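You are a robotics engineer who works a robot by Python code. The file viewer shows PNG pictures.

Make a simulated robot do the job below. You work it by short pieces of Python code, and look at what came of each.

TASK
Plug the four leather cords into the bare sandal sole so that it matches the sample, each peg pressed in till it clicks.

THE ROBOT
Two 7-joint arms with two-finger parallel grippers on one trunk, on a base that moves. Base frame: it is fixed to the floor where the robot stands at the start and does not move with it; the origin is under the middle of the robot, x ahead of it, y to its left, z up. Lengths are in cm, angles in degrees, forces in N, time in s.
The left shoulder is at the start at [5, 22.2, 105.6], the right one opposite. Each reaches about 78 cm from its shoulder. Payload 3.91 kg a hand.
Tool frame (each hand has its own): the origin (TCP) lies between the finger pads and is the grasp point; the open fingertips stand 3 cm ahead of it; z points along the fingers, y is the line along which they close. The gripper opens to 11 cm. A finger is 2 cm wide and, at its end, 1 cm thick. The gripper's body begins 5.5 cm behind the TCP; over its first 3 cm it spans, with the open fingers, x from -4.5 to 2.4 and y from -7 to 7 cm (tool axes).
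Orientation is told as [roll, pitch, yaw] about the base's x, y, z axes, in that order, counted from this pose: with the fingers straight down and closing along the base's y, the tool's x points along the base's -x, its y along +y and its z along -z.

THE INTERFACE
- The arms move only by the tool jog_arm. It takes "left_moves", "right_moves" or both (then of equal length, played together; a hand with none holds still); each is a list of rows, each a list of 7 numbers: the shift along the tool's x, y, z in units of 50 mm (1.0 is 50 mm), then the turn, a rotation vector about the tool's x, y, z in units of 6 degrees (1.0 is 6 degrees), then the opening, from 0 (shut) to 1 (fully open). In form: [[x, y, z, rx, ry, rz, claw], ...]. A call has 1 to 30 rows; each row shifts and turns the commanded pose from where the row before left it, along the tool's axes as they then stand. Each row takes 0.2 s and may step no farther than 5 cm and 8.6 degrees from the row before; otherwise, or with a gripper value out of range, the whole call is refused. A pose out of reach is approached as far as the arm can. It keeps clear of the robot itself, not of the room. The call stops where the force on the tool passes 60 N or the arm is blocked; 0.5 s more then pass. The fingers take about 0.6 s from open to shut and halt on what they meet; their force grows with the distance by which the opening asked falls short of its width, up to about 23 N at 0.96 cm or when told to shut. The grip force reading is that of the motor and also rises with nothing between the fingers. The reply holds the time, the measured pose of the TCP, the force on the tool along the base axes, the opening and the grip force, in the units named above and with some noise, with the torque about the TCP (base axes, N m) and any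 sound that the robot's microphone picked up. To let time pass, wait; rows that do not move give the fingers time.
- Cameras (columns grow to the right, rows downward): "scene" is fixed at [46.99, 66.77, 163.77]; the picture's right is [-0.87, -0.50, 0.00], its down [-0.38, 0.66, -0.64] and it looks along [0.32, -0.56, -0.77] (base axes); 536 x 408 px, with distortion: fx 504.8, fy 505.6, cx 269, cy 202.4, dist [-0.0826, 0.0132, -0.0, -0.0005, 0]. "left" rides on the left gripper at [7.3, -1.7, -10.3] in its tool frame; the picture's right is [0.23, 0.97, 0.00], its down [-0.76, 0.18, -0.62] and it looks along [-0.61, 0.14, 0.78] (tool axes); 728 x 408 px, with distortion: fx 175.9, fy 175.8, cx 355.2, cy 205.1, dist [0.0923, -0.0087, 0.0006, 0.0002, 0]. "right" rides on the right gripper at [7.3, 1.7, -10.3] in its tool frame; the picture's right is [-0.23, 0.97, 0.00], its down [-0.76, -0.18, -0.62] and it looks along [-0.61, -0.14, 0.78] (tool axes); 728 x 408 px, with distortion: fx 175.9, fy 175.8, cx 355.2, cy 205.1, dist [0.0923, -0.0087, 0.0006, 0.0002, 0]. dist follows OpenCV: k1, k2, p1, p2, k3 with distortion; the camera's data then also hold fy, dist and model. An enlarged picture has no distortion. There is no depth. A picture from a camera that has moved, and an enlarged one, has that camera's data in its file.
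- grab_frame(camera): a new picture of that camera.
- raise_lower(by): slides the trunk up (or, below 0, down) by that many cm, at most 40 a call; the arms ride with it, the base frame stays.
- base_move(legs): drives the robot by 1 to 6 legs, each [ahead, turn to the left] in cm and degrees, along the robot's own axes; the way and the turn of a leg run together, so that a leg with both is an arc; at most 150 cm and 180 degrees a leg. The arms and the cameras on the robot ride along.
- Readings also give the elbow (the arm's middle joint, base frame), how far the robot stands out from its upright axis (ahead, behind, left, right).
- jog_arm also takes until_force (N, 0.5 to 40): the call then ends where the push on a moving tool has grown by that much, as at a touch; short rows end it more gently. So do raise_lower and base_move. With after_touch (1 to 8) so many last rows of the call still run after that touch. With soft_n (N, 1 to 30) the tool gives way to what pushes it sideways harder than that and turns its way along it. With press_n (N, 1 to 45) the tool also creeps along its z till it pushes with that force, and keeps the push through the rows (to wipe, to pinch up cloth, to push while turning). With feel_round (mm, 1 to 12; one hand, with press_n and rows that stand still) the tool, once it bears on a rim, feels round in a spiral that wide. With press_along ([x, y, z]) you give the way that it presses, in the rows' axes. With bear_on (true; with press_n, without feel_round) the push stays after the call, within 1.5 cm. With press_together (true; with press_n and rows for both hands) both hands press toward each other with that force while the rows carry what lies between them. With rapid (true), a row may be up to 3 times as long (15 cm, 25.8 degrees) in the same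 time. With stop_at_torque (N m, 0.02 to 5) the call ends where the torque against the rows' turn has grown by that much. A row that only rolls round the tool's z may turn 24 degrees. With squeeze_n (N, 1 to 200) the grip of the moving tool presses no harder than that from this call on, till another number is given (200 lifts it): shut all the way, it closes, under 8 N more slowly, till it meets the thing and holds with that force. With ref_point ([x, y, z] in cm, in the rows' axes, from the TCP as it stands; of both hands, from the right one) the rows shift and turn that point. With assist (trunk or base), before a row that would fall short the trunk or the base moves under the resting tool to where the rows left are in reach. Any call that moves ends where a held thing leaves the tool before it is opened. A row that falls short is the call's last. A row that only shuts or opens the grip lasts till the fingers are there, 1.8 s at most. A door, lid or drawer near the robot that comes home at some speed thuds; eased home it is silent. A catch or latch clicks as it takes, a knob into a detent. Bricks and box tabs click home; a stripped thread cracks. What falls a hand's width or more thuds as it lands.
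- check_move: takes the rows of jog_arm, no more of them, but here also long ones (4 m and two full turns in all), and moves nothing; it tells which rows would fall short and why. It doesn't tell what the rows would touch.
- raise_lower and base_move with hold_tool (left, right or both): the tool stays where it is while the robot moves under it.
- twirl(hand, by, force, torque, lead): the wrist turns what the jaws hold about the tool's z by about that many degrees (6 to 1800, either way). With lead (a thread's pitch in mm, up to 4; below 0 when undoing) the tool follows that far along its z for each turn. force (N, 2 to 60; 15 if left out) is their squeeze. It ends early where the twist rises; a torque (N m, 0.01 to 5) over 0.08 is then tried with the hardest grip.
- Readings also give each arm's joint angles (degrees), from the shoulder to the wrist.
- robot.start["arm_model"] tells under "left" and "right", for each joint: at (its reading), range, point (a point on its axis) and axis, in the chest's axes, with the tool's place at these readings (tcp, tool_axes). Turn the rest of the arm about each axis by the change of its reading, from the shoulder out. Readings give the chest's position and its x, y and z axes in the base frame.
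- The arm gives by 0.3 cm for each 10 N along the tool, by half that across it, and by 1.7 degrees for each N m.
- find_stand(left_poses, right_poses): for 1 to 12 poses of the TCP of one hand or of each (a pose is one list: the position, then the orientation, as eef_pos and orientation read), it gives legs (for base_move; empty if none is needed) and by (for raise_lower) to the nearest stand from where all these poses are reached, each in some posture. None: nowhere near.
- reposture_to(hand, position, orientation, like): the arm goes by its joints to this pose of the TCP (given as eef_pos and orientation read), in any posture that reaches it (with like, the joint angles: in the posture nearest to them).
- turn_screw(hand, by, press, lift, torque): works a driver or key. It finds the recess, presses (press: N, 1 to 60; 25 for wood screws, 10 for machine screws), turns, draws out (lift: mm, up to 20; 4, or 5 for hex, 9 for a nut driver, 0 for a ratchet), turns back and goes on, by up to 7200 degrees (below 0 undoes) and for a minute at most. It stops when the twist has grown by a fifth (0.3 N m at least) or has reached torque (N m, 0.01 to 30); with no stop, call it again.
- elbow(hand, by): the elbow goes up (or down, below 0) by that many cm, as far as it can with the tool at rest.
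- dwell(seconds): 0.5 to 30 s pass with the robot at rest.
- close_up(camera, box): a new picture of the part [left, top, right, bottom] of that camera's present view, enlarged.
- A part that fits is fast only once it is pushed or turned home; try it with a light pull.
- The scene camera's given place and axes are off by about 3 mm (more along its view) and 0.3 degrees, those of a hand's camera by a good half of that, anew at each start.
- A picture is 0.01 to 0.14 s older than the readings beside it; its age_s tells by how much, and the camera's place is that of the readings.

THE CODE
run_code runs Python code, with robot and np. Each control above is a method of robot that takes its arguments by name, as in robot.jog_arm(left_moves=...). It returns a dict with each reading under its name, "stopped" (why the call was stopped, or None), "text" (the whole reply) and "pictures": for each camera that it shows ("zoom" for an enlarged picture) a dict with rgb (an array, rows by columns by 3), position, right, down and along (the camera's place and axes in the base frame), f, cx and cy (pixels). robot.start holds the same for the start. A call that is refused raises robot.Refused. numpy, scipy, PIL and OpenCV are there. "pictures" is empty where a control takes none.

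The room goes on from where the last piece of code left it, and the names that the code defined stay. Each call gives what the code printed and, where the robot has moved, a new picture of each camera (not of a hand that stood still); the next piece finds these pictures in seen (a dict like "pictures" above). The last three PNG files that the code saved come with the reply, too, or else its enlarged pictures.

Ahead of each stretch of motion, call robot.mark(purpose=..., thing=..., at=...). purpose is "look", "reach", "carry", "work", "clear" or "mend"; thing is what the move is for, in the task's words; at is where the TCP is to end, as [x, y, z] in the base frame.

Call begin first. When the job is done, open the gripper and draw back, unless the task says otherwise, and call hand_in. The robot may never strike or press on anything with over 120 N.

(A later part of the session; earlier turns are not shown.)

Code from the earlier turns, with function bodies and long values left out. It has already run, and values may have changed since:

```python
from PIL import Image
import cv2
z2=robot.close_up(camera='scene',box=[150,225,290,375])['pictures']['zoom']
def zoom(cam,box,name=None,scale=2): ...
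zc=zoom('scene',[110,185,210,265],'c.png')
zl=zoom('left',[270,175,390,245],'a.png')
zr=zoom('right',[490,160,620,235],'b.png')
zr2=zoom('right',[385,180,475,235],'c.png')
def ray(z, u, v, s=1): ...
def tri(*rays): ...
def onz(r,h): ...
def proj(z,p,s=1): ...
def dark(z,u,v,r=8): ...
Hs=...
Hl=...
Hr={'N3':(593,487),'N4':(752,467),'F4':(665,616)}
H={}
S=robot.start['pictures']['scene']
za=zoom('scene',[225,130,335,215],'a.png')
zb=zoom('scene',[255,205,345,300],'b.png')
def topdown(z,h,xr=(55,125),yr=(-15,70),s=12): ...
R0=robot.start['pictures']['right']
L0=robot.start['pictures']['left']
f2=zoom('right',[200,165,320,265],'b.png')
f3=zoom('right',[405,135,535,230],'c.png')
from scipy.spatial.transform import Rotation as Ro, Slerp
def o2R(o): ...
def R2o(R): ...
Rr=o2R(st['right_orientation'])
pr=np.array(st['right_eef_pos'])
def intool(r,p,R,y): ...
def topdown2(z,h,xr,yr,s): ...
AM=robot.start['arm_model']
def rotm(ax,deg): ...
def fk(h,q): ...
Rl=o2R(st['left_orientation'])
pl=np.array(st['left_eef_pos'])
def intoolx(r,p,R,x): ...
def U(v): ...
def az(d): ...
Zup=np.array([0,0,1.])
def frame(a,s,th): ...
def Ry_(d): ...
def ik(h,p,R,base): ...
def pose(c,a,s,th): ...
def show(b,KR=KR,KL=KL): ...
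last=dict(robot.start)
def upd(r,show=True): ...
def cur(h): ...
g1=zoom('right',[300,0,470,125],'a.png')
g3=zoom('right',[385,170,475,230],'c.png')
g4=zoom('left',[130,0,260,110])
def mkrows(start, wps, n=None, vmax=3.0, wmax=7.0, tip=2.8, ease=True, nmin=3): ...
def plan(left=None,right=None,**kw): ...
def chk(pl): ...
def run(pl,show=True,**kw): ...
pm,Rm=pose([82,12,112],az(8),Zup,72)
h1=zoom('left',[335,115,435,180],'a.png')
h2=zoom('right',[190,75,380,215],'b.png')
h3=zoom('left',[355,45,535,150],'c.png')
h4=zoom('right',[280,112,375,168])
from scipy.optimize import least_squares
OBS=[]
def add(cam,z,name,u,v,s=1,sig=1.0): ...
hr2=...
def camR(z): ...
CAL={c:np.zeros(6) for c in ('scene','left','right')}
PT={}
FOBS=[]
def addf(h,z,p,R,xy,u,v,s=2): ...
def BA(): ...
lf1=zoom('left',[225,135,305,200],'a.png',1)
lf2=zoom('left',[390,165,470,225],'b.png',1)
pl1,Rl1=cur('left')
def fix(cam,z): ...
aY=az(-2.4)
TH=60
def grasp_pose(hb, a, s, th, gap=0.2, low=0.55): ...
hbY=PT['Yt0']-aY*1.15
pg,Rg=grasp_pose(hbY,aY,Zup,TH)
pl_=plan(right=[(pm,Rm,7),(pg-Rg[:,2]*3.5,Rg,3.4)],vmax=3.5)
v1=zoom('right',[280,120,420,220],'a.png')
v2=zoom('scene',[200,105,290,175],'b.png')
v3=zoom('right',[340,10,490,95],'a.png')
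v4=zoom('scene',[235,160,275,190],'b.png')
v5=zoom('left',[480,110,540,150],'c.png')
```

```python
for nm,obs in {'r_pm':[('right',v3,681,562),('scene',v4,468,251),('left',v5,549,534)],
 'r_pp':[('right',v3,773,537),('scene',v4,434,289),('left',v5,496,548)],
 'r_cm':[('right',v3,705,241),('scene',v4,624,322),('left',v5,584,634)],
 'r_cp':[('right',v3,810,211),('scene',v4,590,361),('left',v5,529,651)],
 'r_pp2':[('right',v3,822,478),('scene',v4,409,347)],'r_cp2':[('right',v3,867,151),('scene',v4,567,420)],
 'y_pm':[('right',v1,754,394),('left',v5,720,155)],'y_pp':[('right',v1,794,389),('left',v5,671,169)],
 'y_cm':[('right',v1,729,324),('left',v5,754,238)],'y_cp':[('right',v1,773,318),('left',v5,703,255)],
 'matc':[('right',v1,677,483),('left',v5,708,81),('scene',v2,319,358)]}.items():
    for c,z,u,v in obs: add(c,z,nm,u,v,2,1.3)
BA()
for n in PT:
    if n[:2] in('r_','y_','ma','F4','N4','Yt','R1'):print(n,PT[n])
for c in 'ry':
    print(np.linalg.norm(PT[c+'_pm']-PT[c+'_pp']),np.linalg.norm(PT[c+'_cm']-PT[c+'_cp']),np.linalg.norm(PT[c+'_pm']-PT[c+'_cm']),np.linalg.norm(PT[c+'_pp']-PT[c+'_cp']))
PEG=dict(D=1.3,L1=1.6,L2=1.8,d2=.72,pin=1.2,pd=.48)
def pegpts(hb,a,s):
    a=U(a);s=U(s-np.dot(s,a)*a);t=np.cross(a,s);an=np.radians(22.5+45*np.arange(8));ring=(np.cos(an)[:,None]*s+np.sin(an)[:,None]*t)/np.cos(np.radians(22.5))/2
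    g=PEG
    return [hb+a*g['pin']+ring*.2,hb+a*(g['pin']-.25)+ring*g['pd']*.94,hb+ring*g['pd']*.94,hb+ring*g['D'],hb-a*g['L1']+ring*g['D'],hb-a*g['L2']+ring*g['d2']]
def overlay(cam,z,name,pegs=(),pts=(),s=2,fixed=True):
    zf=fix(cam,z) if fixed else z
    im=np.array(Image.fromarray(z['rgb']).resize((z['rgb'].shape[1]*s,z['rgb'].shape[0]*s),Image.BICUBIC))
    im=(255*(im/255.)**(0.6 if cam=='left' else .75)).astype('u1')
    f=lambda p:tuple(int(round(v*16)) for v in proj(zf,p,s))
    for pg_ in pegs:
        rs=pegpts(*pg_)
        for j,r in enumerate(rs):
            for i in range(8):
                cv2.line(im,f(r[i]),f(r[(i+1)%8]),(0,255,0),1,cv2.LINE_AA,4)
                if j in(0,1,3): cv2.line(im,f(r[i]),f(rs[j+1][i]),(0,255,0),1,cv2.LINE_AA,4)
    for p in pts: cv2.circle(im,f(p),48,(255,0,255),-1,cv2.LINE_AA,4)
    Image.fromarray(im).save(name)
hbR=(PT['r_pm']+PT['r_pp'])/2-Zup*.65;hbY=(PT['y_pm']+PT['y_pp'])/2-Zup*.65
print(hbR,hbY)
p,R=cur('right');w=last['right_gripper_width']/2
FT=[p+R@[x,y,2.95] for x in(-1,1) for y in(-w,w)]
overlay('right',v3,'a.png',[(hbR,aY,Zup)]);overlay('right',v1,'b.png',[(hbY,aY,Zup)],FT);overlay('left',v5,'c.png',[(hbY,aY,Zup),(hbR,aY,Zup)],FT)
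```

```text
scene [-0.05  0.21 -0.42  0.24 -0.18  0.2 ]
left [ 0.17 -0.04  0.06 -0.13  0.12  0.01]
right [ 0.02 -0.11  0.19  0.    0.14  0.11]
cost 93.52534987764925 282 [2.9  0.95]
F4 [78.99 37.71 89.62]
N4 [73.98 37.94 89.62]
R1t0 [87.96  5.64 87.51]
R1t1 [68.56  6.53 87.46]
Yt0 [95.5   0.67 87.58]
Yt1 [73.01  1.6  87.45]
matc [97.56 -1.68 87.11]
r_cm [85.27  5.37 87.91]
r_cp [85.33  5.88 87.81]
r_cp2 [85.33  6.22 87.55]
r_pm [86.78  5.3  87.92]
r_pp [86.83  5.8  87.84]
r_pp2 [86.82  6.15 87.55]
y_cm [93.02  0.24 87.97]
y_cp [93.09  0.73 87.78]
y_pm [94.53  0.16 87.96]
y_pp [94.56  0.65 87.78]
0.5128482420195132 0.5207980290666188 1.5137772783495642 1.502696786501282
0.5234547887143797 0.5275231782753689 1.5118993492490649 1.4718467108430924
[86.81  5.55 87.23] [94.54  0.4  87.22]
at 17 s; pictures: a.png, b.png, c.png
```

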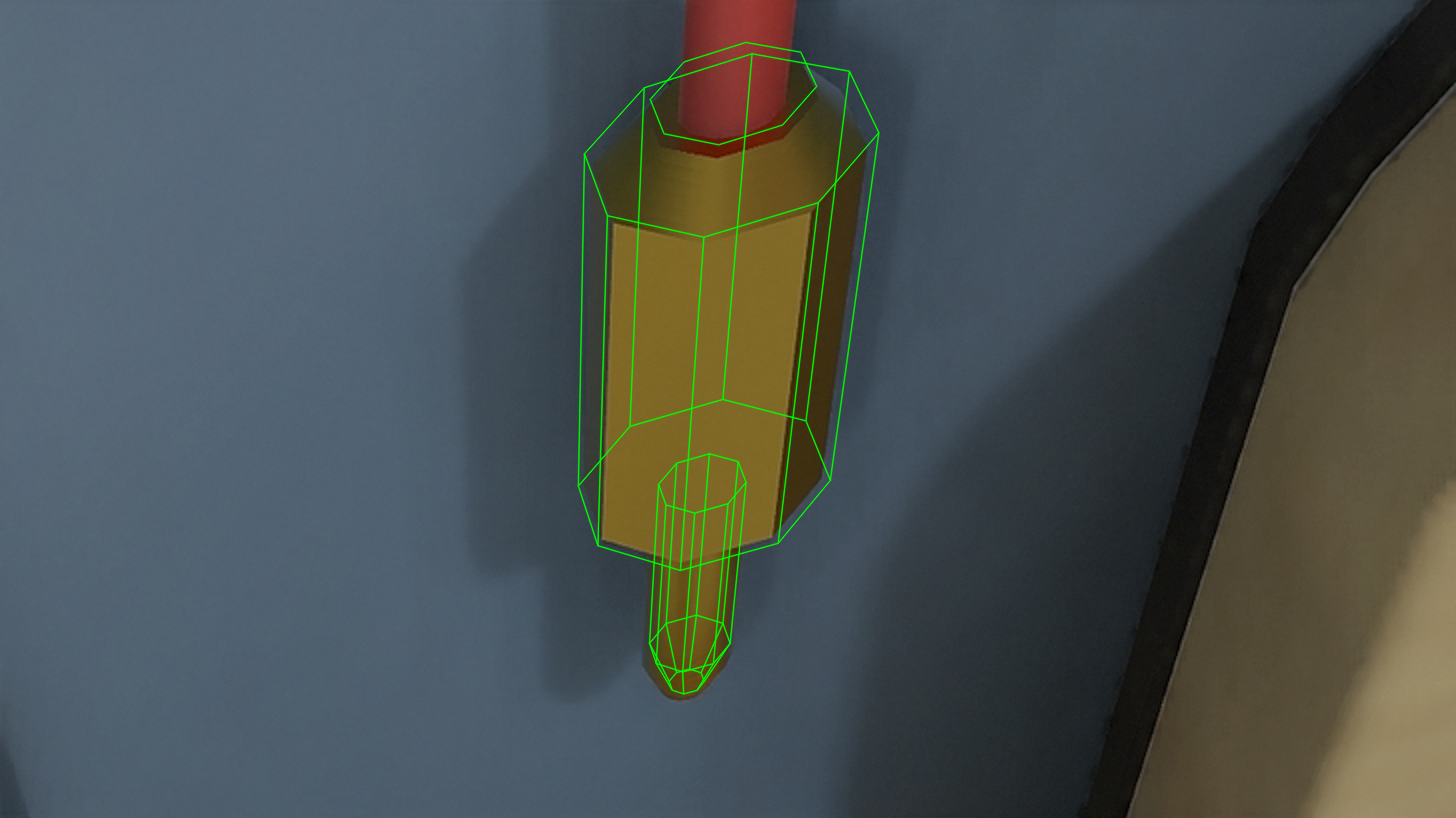

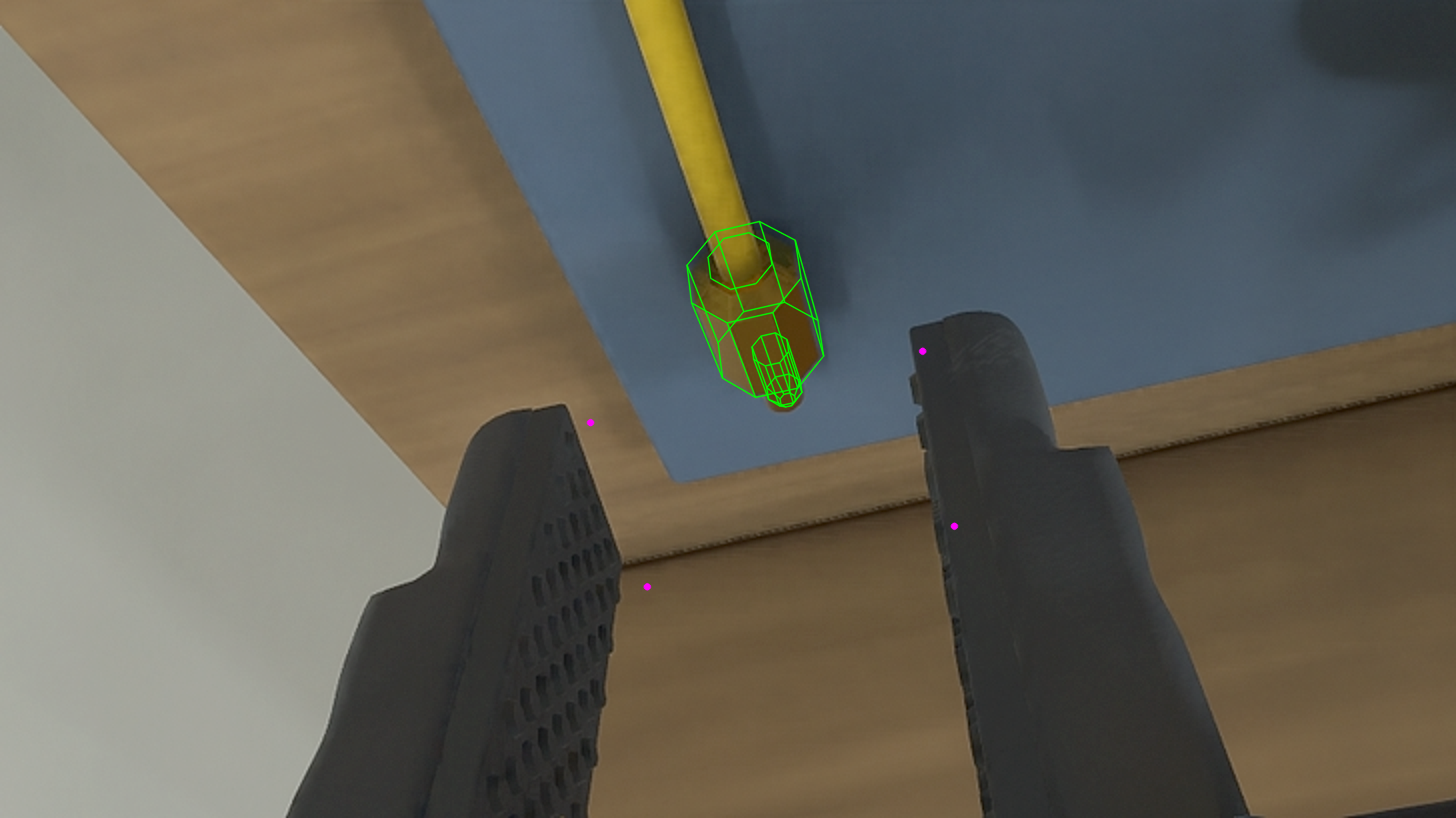

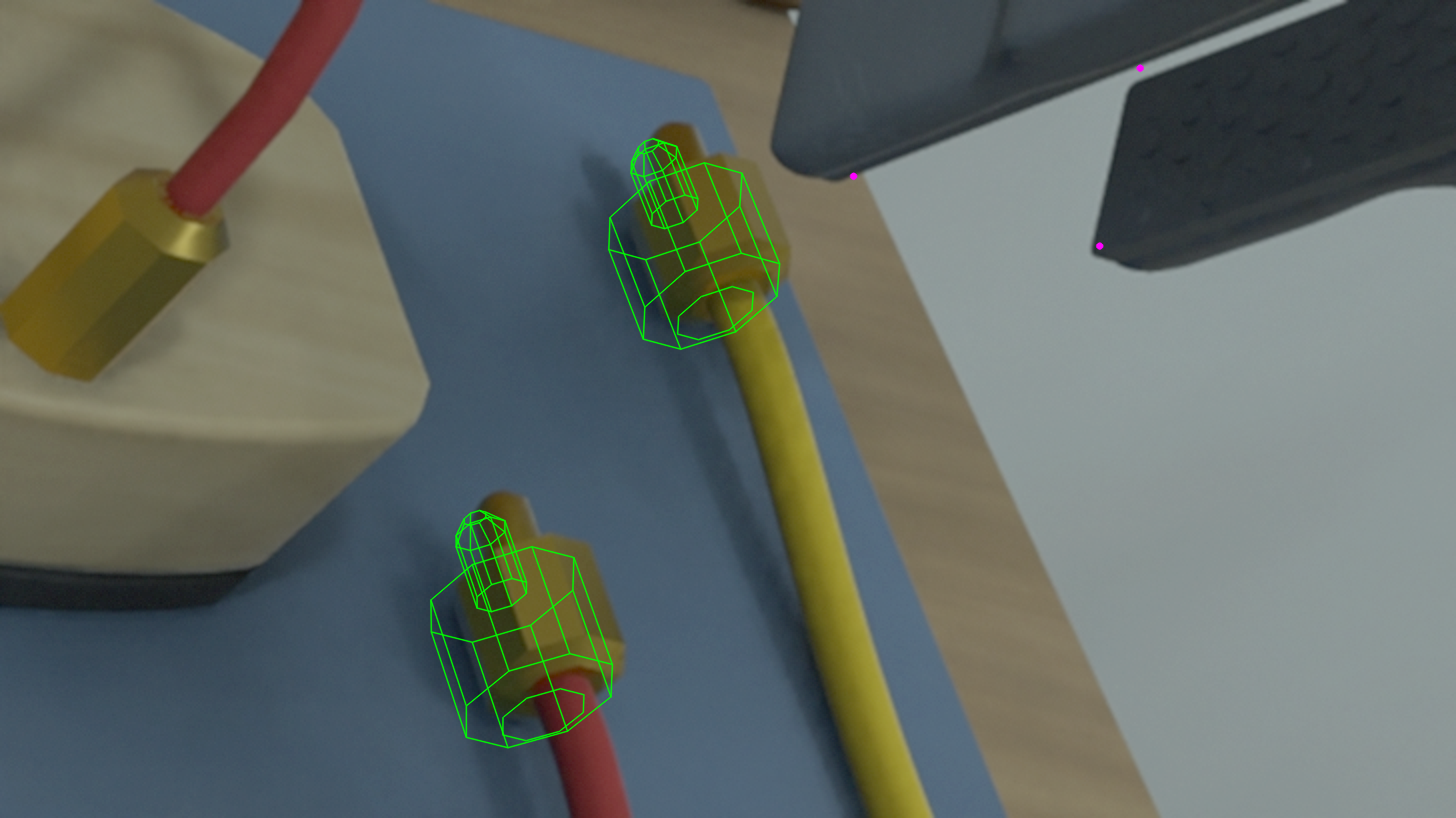

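```python
OBS[:]=[o for o in OBS if not (o[0]=='left' and o[3][:2] in('r_','y_'))]
for nm,uv in {'r_pp':(549,534),'r_pm':(588,545),'r_cp':(584,634),'r_cm':(624,642),'r_pp2':(496,548),'r_cp2':(529,651),'y_pp':(720,155),'y_pm':(753,164),'y_cp':(754,238),'y_cm':(788,246)}.items(): add('left',v5,nm,*uv,2,1.5)
for i in range(3):
    r=robot.grab_frame(camera='right');print([k for k in r],r['pictures']['right']['position'],r['pictures']['right']['along']*100)
def cit(z,p,R): return R.T@(z['position']-p),R.T@camR(z)
for nm,z,(p,R) in [('r0',R0,(pr,Rr)),('r1',g1,([39.75,-6.99,131.0],o2R([.1,0,0]))),('r2',h2,([62.99,37.76,131.09],o2R([0,0,28.9]))),('r3',v1,cur('right')),
                   ('l0',L0,(pl,Rl)),('l1',g4,([37.98,-4.12,100.3],o2R([-.3,65,147.8]))),('l2',h1,(pl1,Rl1)),('l3',v5,cur('left'))]:
    o,M=cit(z,np.array(p),R);print(nm,o,M[:,2]*100,M[:,0]*100,z['position'])
```

```text
['stopped', 'text', 'taken', 'pictures'] [79.11  2.76 98.26] [ 91.05 -17.77 -37.35]
['stopped', 'text', 'taken', 'pictures'] [79.11  2.76 98.26] [ 91.05 -17.77 -37.35]
['stopped', 'text', 'taken', 'pictures'] [79.11  2.76 98.26] [ 91.05 -17.77 -37.35]
r0 [  6.96   1.75 -10.08] [-60.75 -14.24  78.15] [-22.83  97.36  -0.01] [ 32.64  -5.35 128.69]
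r1 [  7.17   1.67 -10.2 ] [-60.69 -14.39  78.17] [-22.88  97.35   0.15] [ 32.58  -5.34 141.2 ]
r2 [  7.22   1.44 -10.06] [-60.85 -14.05  78.1 ] [-22.57  97.42  -0.06] [ 55.97  35.53 141.15]
r3 [  7.3    1.58 -10.16] [-60.63 -14.19  78.25] [-22.73  97.38   0.05] [79.11  2.76 98.26]
l0 [  7.18  -1.62 -10.25] [-60.85  14.06  78.1 ] [22.57 97.42  0.04] [ 34.5   32.5  132.78]
l1 [  7.09  -1.63 -10.31] [-60.79  14.15  78.13] [22.69 97.39  0.02] [ 33.44   0.6  111.09]
l2 [  7.34  -1.72 -10.52] [-60.71  14.11  78.2 ] [22.75 97.38  0.1 ] [ 53.9   41.33 111.15]
l3 [  7.33  -1.71 -10.51] [-60.68  14.07  78.23] [22.86 97.35  0.22] [ 53.95  41.33 111.16]
at 17 s; pictures: none, as the robot has not moved
```

```python
CIT={}
for h,z in (('left',L0),('right',R0)):
    Rt=np.array(AM[h]['tool_axes']).T;u,_,vt=np.linalg.svd(Rt)
    CIT[h]=cit(z,np.array(AM[h]['tcp'])+[0,0,105.57],u@vt)
def toolof(h,z):
    R=camR(z)@CIT[h][1].T;return np.array(z['position'])-R@CIT[h][0],R
def cur(h): return toolof(h,robot.grab_frame(camera=h)['pictures'][h])
FOBS[:]=[(o[0],*CIT[o[0]],*o[3:]) for o in FOBS]
p,R=cur('right')
for xy,uv in [((1,-1.66),(567,404)),((-1,-1.66),(622,563)),((1,1.66),(909,328))]: addf('right',v1,p,R,xy,*uv)
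BA()
for n in PT:
    if n[:2] in('r_','y_','ma','F4','N4','Yt','R1'):print(n,PT[n])
PEG.update(D=1.2,L1=1.55,L2=1.75,d2=.68,pin=1.2,pd=.48)
hbR=(PT['r_pm']+PT['r_pp'])/2-Zup*.6;hbY=(PT['y_pm']+PT['y_pp'])/2-Zup*.6
print(hbR,hbY,cur('right')[0],cur('left')[0])
FT=[p+R@[x,y,2.95] for x in(-1,1) for y in(-w,w)]
overlay('right',v3,'a.png',[(hbR,aY,Zup)],s=1);overlay('right',v1,'b.png',[(hbY,aY,Zup)],FT);overlay('left',v5,'c.png',[(hbY,aY,Zup),(hbR,aY,Zup)],FT)
```

```text
scene [-0.08  0.11 -0.65  0.25 -0.12  0.15]
left [ 0.12 -0.04 -0.08 -0.13  0.11 -0.03]
right [ 0.11 -0.01  0.13  0.06  0.08  0.1 ]
cost 15.099907950924825 292 [2.94 0.95]
F4 [78.93 37.67 89.73]
N4 [73.93 37.91 89.73]
R1t0 [87.87  5.62 87.7 ]
R1t1 [68.45  6.52 87.69]
Yt0 [95.42  0.64 87.76]
Yt1 [72.9   1.6  87.69]
matc [97.87 -1.72 86.95]
r_cm [85.16  5.41 88.16]
r_cp [85.19  5.9  88.16]
r_cp2 [85.22  6.24 87.82]
r_pm [86.66  5.33 88.16]
r_pp [86.68  5.83 88.16]
r_pp2 [86.7   6.18 87.83]
y_cm [92.8   0.34 88.15]
y_cp [92.82  0.84 88.18]
y_pm [94.29  0.26 88.14]
y_pp [94.31  0.75 88.16]
[86.67  5.58 87.56] [94.3   0.5  87.55] [90.21  0.66 93.07] [ 60.12  39.39 100.27]
at 17 s; pictures: a.png, b.png, c.png
```

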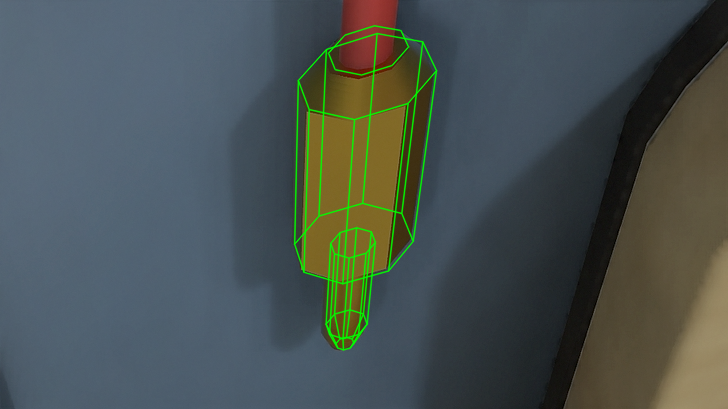

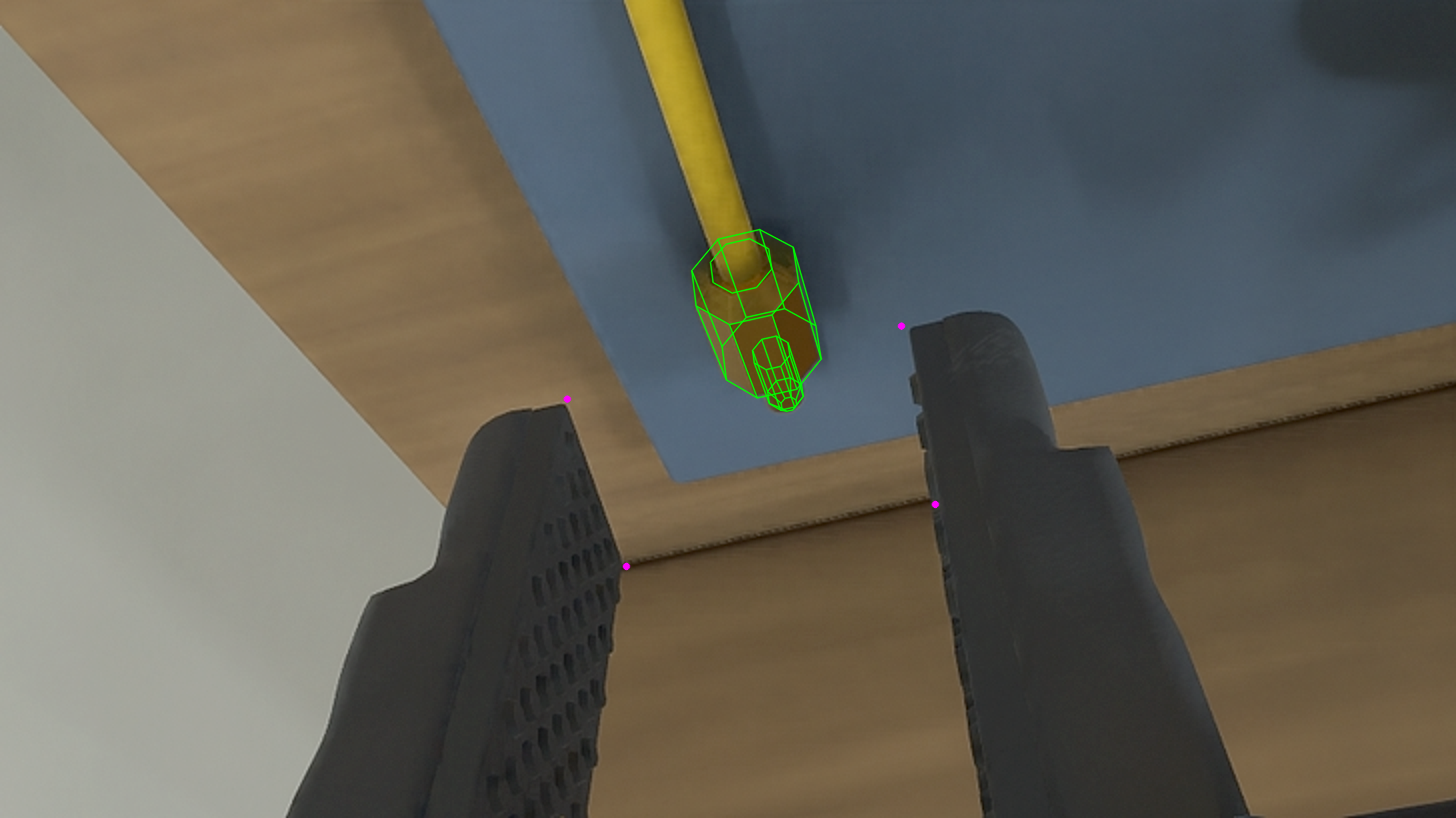

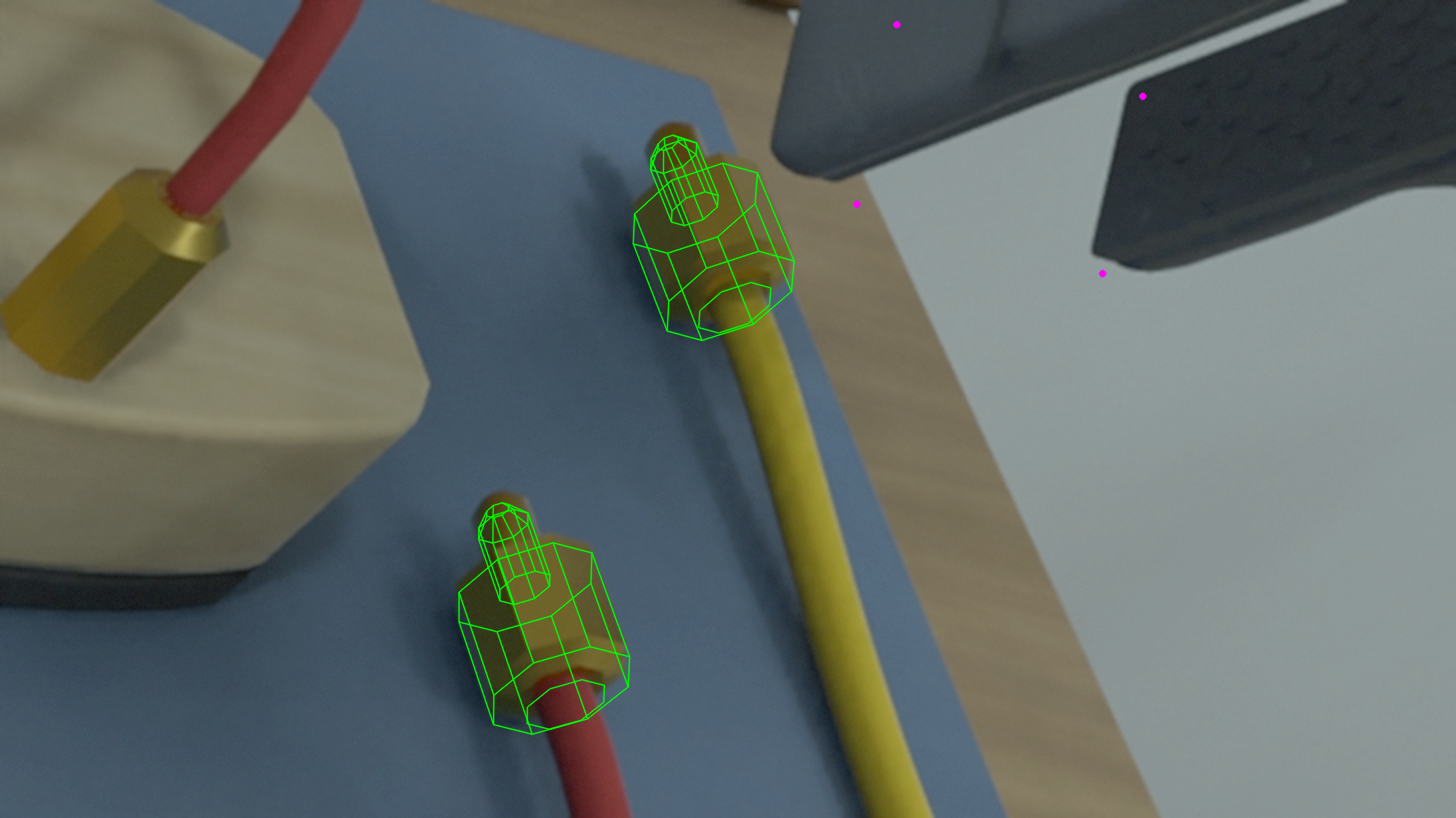

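```python
PEG.update(L1=1.5,L2=1.7,pin=1.22,pd=.5)
for k in H: H[k]=PT[k].copy()
aY=az(-3)
pg,Rg=grasp_pose(hbY,aY,Zup,TH,gap=0.12,low=0.58)
robot.mark(purpose='reach',thing='yellow leather cord',at=pg.tolist())
run(plan(right=[(pg,Rg,2.6)],vmax=1.2))
print(pg,cur('right')[0])
v1=zoom('right',[290,130,410,215],'a.png')
v2=zoom('scene',[215,125,265,165],'b.png')
v5=zoom('left',[480,100,550,145],'c.png')
```

```text
stopped: None t 18.7
  > right joints allow a turn about the tool's z of: [290.0, -50.0]
  left [60.27, 39.32, 100.08] [-0.3, 65.0, 176.7] F [1.0, 1.0, -1.0] w 11.01 g 0.1 q [  55   25  -84  133   -1  -79 -111] el [ 34  67 102]
  right [91.77, 0.67, 90.35] [0.1, -30.0, -2.9] F [0.7, 0.7, 0.6] w 2.73 g 0.2 q [ 102   78 -126   90 -115   46 -122] el [ 61 -14 119]
[91.82  0.63 90.07] [91.69  0.79 90.28]
at 19 s; pictures: scene, right, a.png, b.png, c.png
```

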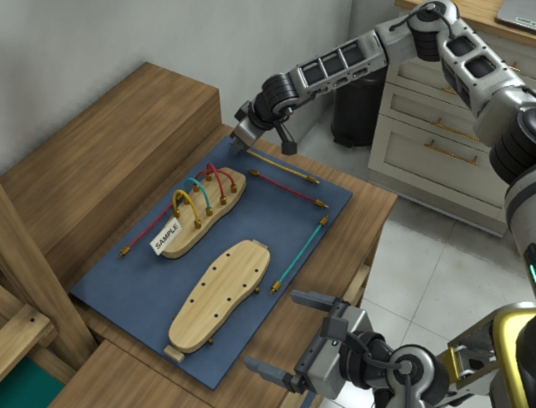

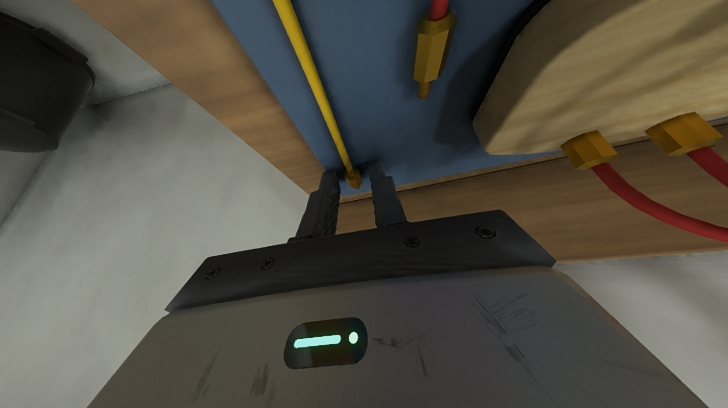

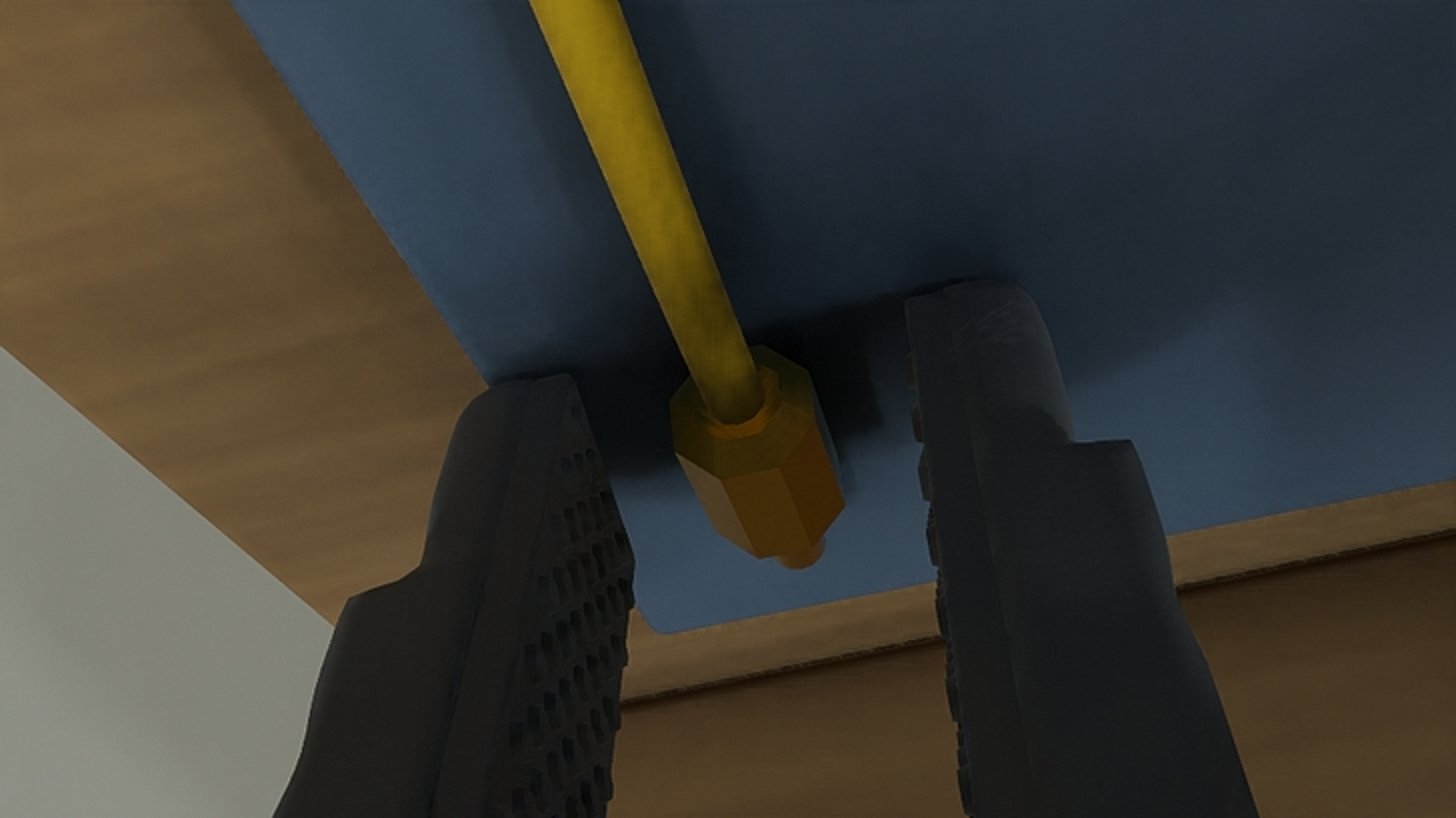

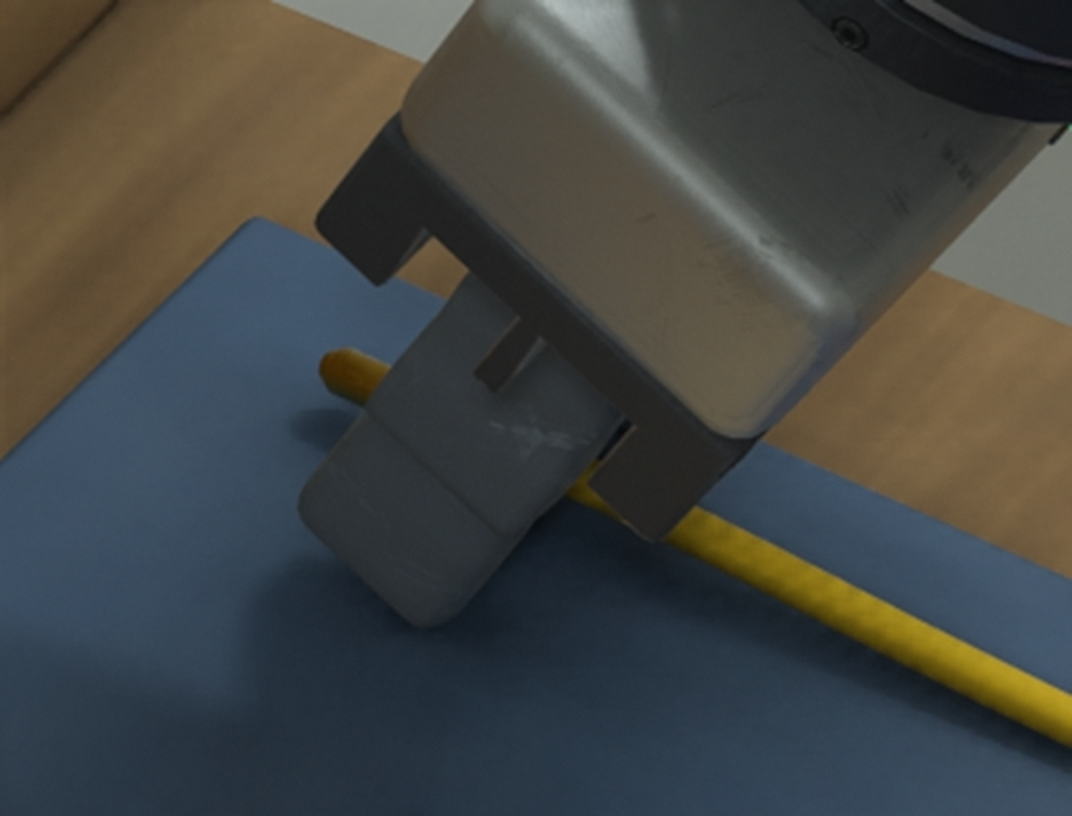

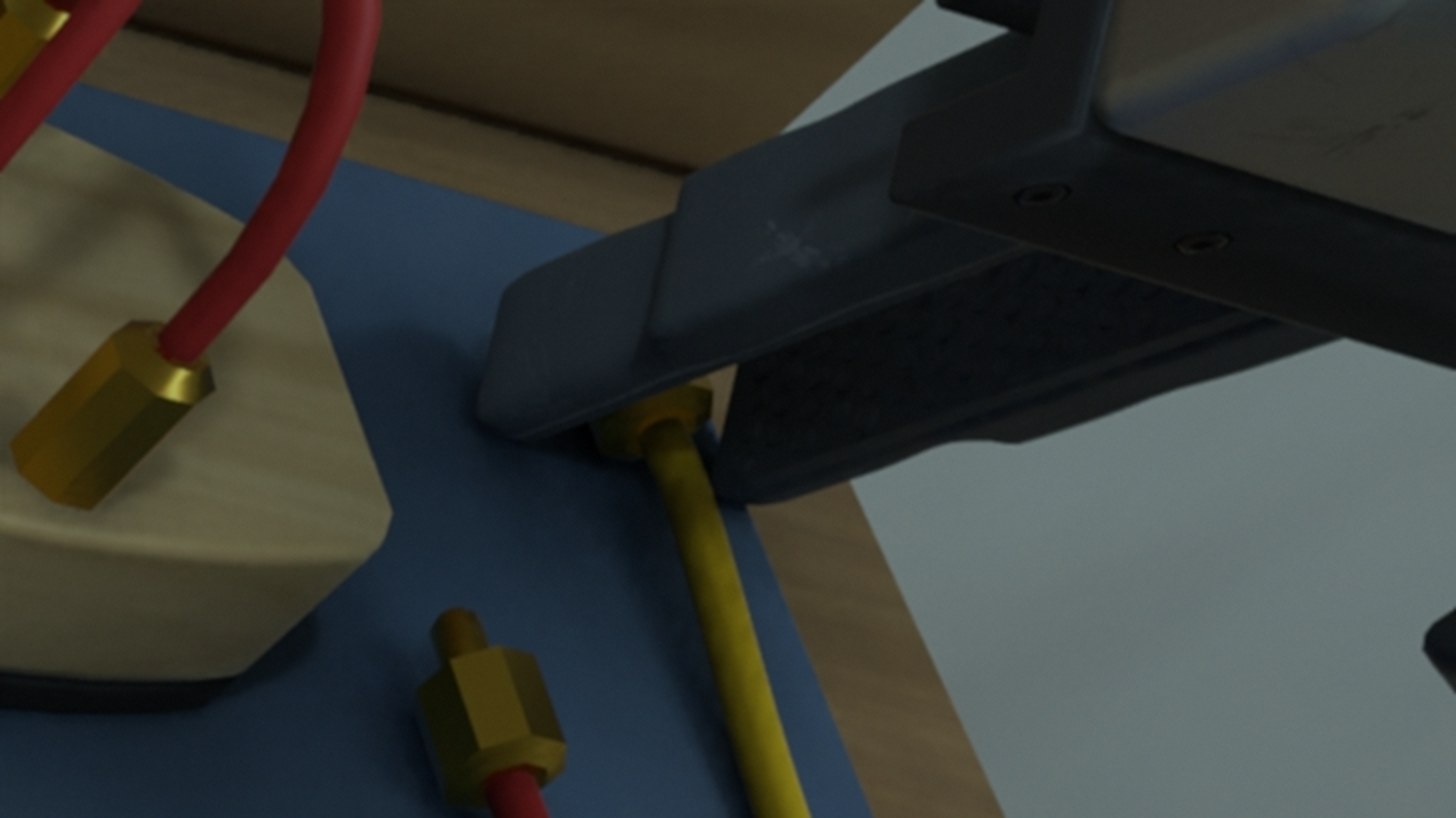

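```python
def fitpeg(obs,hb0,a0,s0,sig_p=(1,1,1),sig_r=10,Rp=np.eye(3),verbose=True):
    # obs: list of (fixed cam, ring, i, u, v) at scale 2; ring -1: pin tip centre; ring -2: cord entry centre
    a0=U(a0);s0=U(s0-np.dot(s0,a0)*a0)
    def un(x):
        M=Ro.from_rotvec(np.radians(Rp@x[3:])).as_matrix();return hb0+Rp@x[:3],M@a0,M@s0
    def f(x):
        hb,a,s=un(x);rs=pegpts(hb,a,s);r=[]
        for z,j,i,u,v in obs:
            p=hb+a*PEG['pin'] if j==-1 else hb-a*PEG['L2'] if j==-2 else rs[j][i]
            r+=list((proj(z,p,2)-[u,v])/3)
        return np.r_[r,x[:3]/sig_p,x[3:]/sig_r]
    s=least_squares(f,np.zeros(6))
    if verbose: print('fit res',np.round(s.fun[:-6]*3),'dx',s.x)
    return un(s.x)
z=fix('right',v1)
hb,a,s=fitpeg([(z,4,0,723,477),(z,4,7,778,467),(z,4,6,815,419),(z,3,0,758,559),(z,3,7,811,549),(z,3,6,845,502)],hbY,aY,Zup,(.1,.1,.1),1)
p,R=toolof('right',v1);print(hb,R.T@(hb-p),Rg.T@(hbY-pg))
pg,Rg=grasp_pose(hb,aY,Zup,TH,gap=0.12,low=0.58);print(pg-p)
d=R.T@(pg-p)/5
rows=[[*map(float,d),0,0,0,2.0/11],[0,0,0,0,0,0,0],[0,0,0,0,0,0,0]]
run({'right_moves':rows})
v1=zoom('right',[290,130,410,215],'a.png')
v5=zoom('left',[480,100,550,145],'c.png',1)
```

```text
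fit res [-2.  1.  1. -1.  0.  1. -0. -2.  0. -3. -1.  3.] dx [ 0.04  0.07  0.07 -0.31 -0.08  0.01]
[94.34  0.58 87.62] [-0.97 -0.09  3.63] [-0.89 -0.    3.42]
[ 0.16 -0.09 -0.14]
stopped: None t 19.8
  > right joints allow a turn about the tool's z of: [290.0, -50.0]
  left [60.24, 39.33, 100.07] [-0.3, 64.9, 176.8] F [0.0, 0.3, -0.2] w 11.01 g 0.0 q [  55   25  -84  133   -1  -79 -111] el [ 33  67 102]
  right [92.1, 0.6, 90.25] [0.1, -30.1, -2.9] F [-1.2, -0.9, 3.5] w 1.11 g 22.8 q [ 102   78 -126   90 -115   46 -122] el [ 61 -14 119]
at 20 s; pictures: scene, right, a.png, c.png
```

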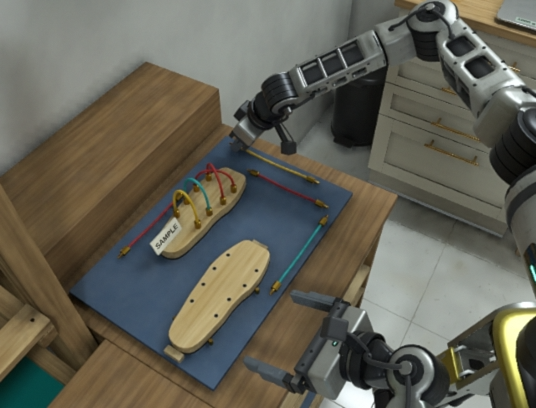

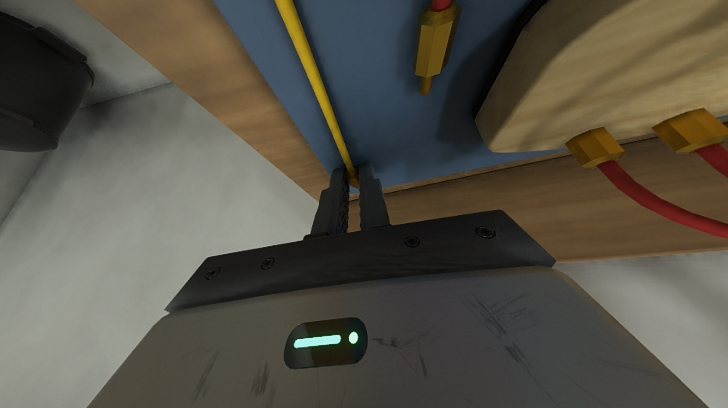

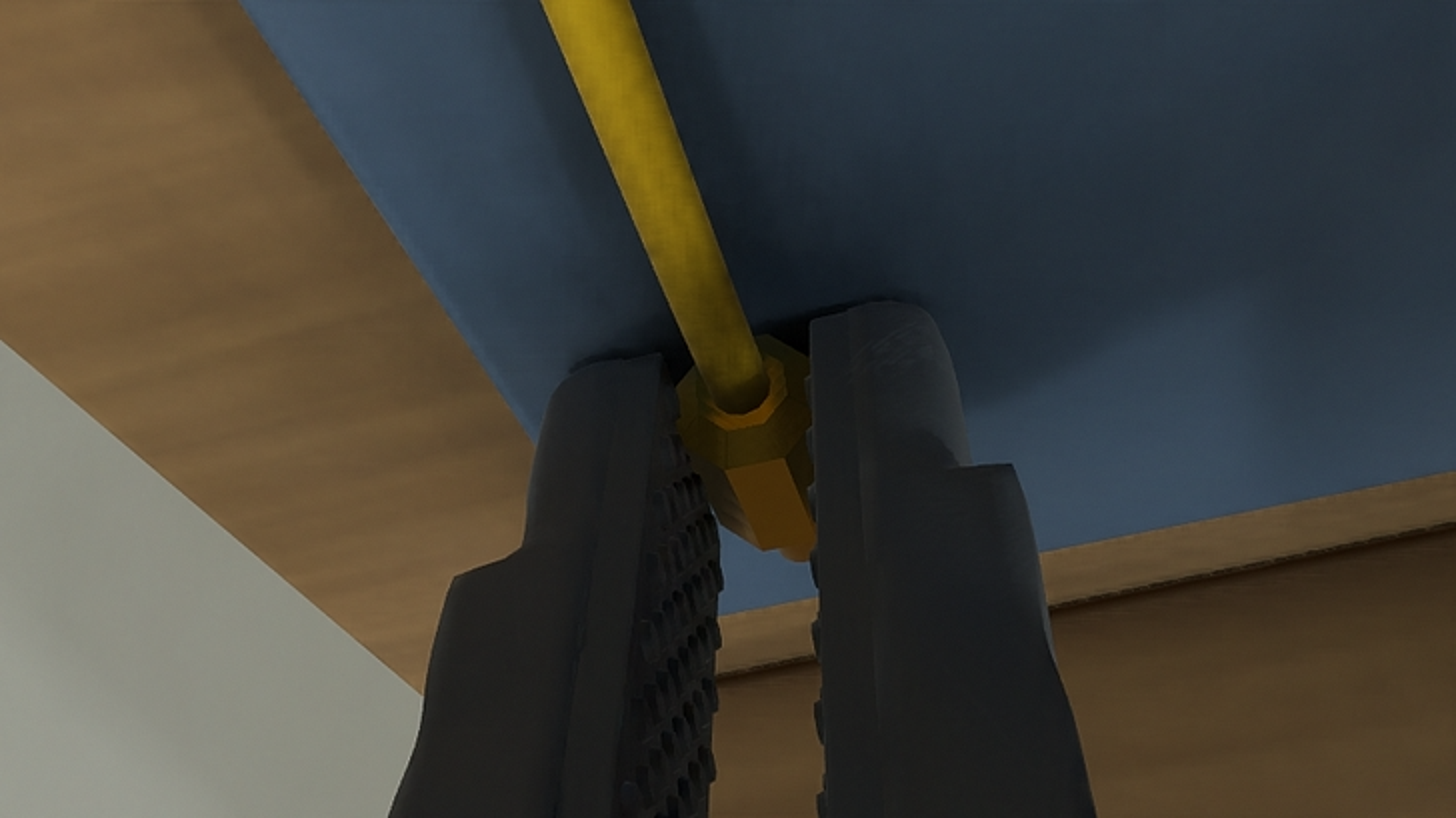

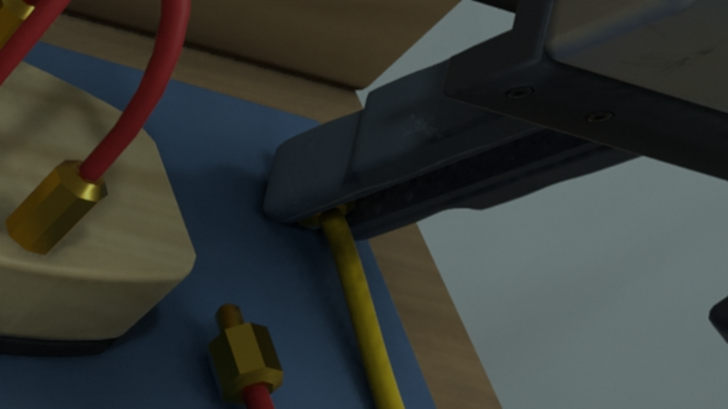

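```python
GR={'right':np.array([-0.87,0,3.47])}   # head's pin-side face in the tool frame
def Apose(hb,beta,sig,yaw=-2.4,th=TH):
    b,g=np.radians(beta),np.radians(sig);M=rotm(Zup,yaw)
    a=np.array([np.cos(b),0,-np.sin(b)]);s=np.array([np.sin(b),0,np.cos(b)])*np.cos(g)+np.array([0,-1,0])*np.sin(g)
    R=frame(M@a,M@s,th);return np.array(hb,float)-R@GR['right'],R,0
pl_=plan(right=[Apose([93.6,.6,91],0,0),Apose([89,1,100],14,18),Apose([82,4,110],35,55)],vmax=2.2,wmax=6);chk(pl_)
robot.mark(purpose='carry',thing='yellow leather cord',at=Apose([82,4,110],35,55)[0].tolist())
run(pl_)
v2=zoom('scene',[220,30,380,200],'b.png')
```

```text
16 rows: every row is in reach
stopped: None t 23.4
  > right joints allow a turn about the tool's z of: [290.0, -50.0]
  left [60.29, 39.31, 100.07] [-0.3, 65.0, 176.7] F [-0.1, -0.1, 0.5] w 11.01 g 0.1 q [  55   25  -84  133   -1  -80 -112] el [ 33  66 102]
  right [81.11, 1.83, 112.52] [43.9, 15.4, -27.7] F [-0.8, -0.1, -0.8] w 1.11 g 23.0 q [ 124  100 -103   93  -58   82 -120] el [ 52 -19 116]
at 24 s; pictures: scene, right, b.png
```

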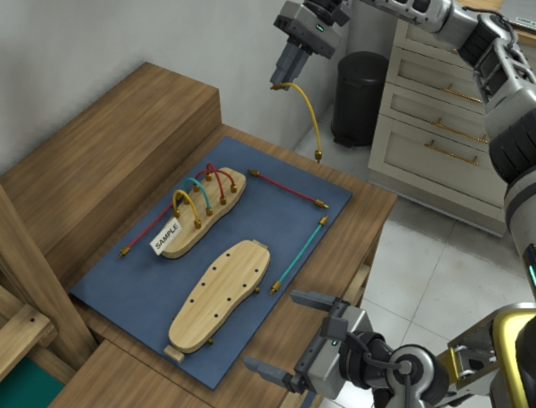

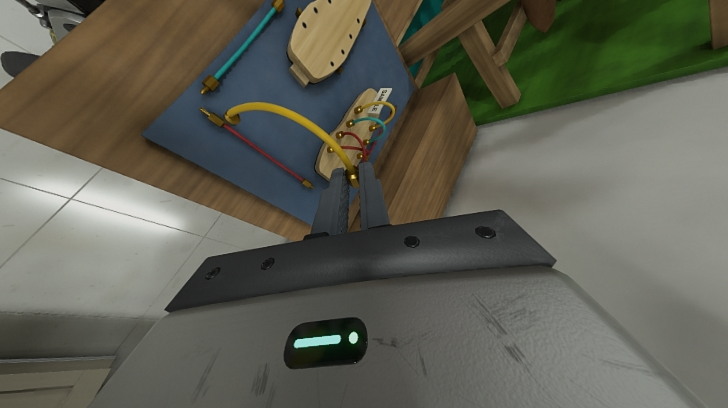

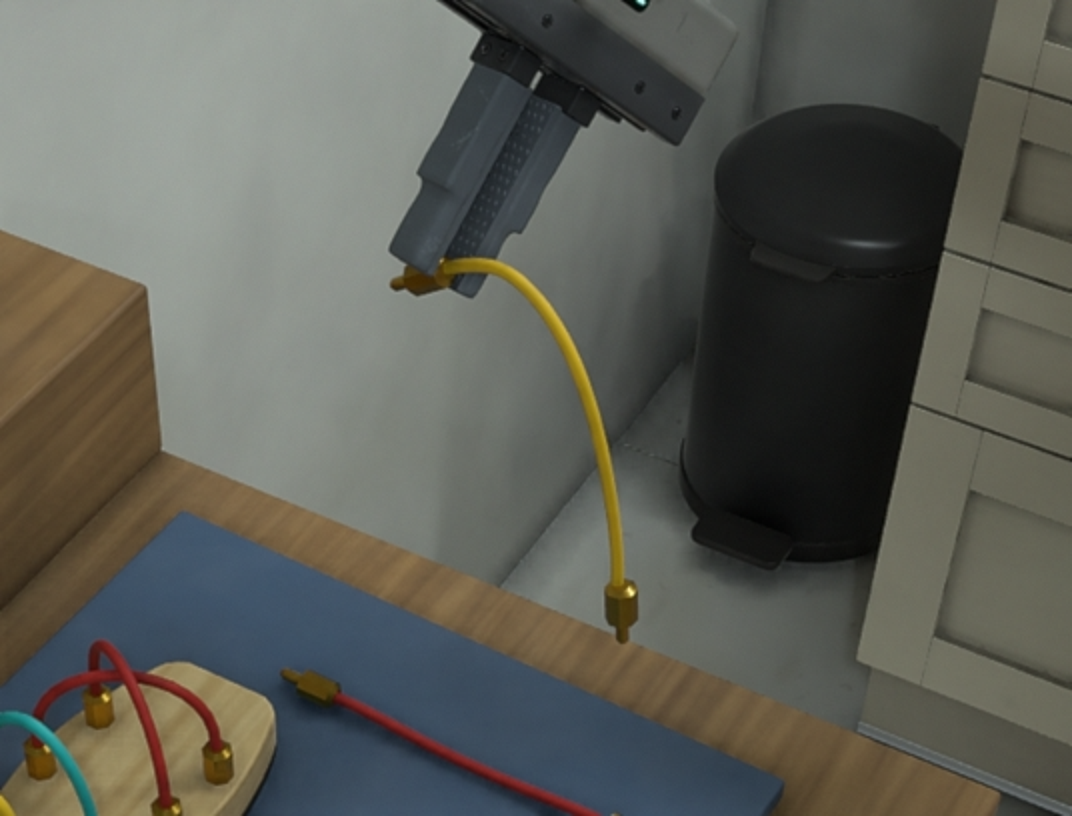

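```python
sr=fix('right',seen['right']);ss=fix('scene',v2)
print('B top',*tri(ray(ss,618,585,2),ray(sr,231,116)))
# planar model of the hanging cord
from scipy.integrate import solve_bvp
def hang(L,beta,k=0.06,wr=0.03):
    # th: angle of tangent above horizontal (pointing away from A); k = peg weight/EI
    def f(s,y): return np.vstack([y[1],k*(1+wr*(L-s))*np.cos(y[0]),np.cos(y[0]),np.sin(y[0])])
    def bc(a,b): return np.array([a[0]-np.radians(beta),a[2],a[3],b[1]+k*1.0*np.cos(b[0])])
    s=np.linspace(0,L,30);th=np.radians(beta)+(np.radians(-80)-np.radians(beta))*s/L
    r=solve_bvp(f,bc,s,np.vstack([th,np.gradient(th,s),s*.5,-s*.3]));e=r.y[:,-1];b=np.radians(beta)
    return np.array([1.7*np.cos(b)+e[2],1.7*np.sin(b)+e[3],np.degrees(e[0])])
for k in (.02,.03,.04,.06,.08): print(k,hang(16.6,35,k),hang(16.6,70,k),hang(13.5,70,k))
v5=zoom('left',[480,0,680,200],'c.png',2)
```

```text
B top [72.52  4.82 99.67] [0.08 0.08]
0.02 [ 12.26  -8.58 -70.67] [ 12.56  -3.93 -62.63] [ 11.88   0.33 -42.63]
0.03 [ 10.35 -10.12 -79.58] [ 10.55  -6.44 -75.43] [ 10.43  -2.68 -62.1 ]
0.04 [  9.14 -10.95 -83.79] [  9.23  -7.76 -81.36] [  9.28  -4.22 -71.87]
0.06 [  7.68 -11.87 -87.39] [  7.61  -9.21 -86.38] [  7.76  -5.84 -81.07]
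0.08 [  6.8  -12.4  -88.74] [  6.63 -10.02 -88.26] [  6.8   -6.73 -85.06]
at 25 s; pictures: c.png
```

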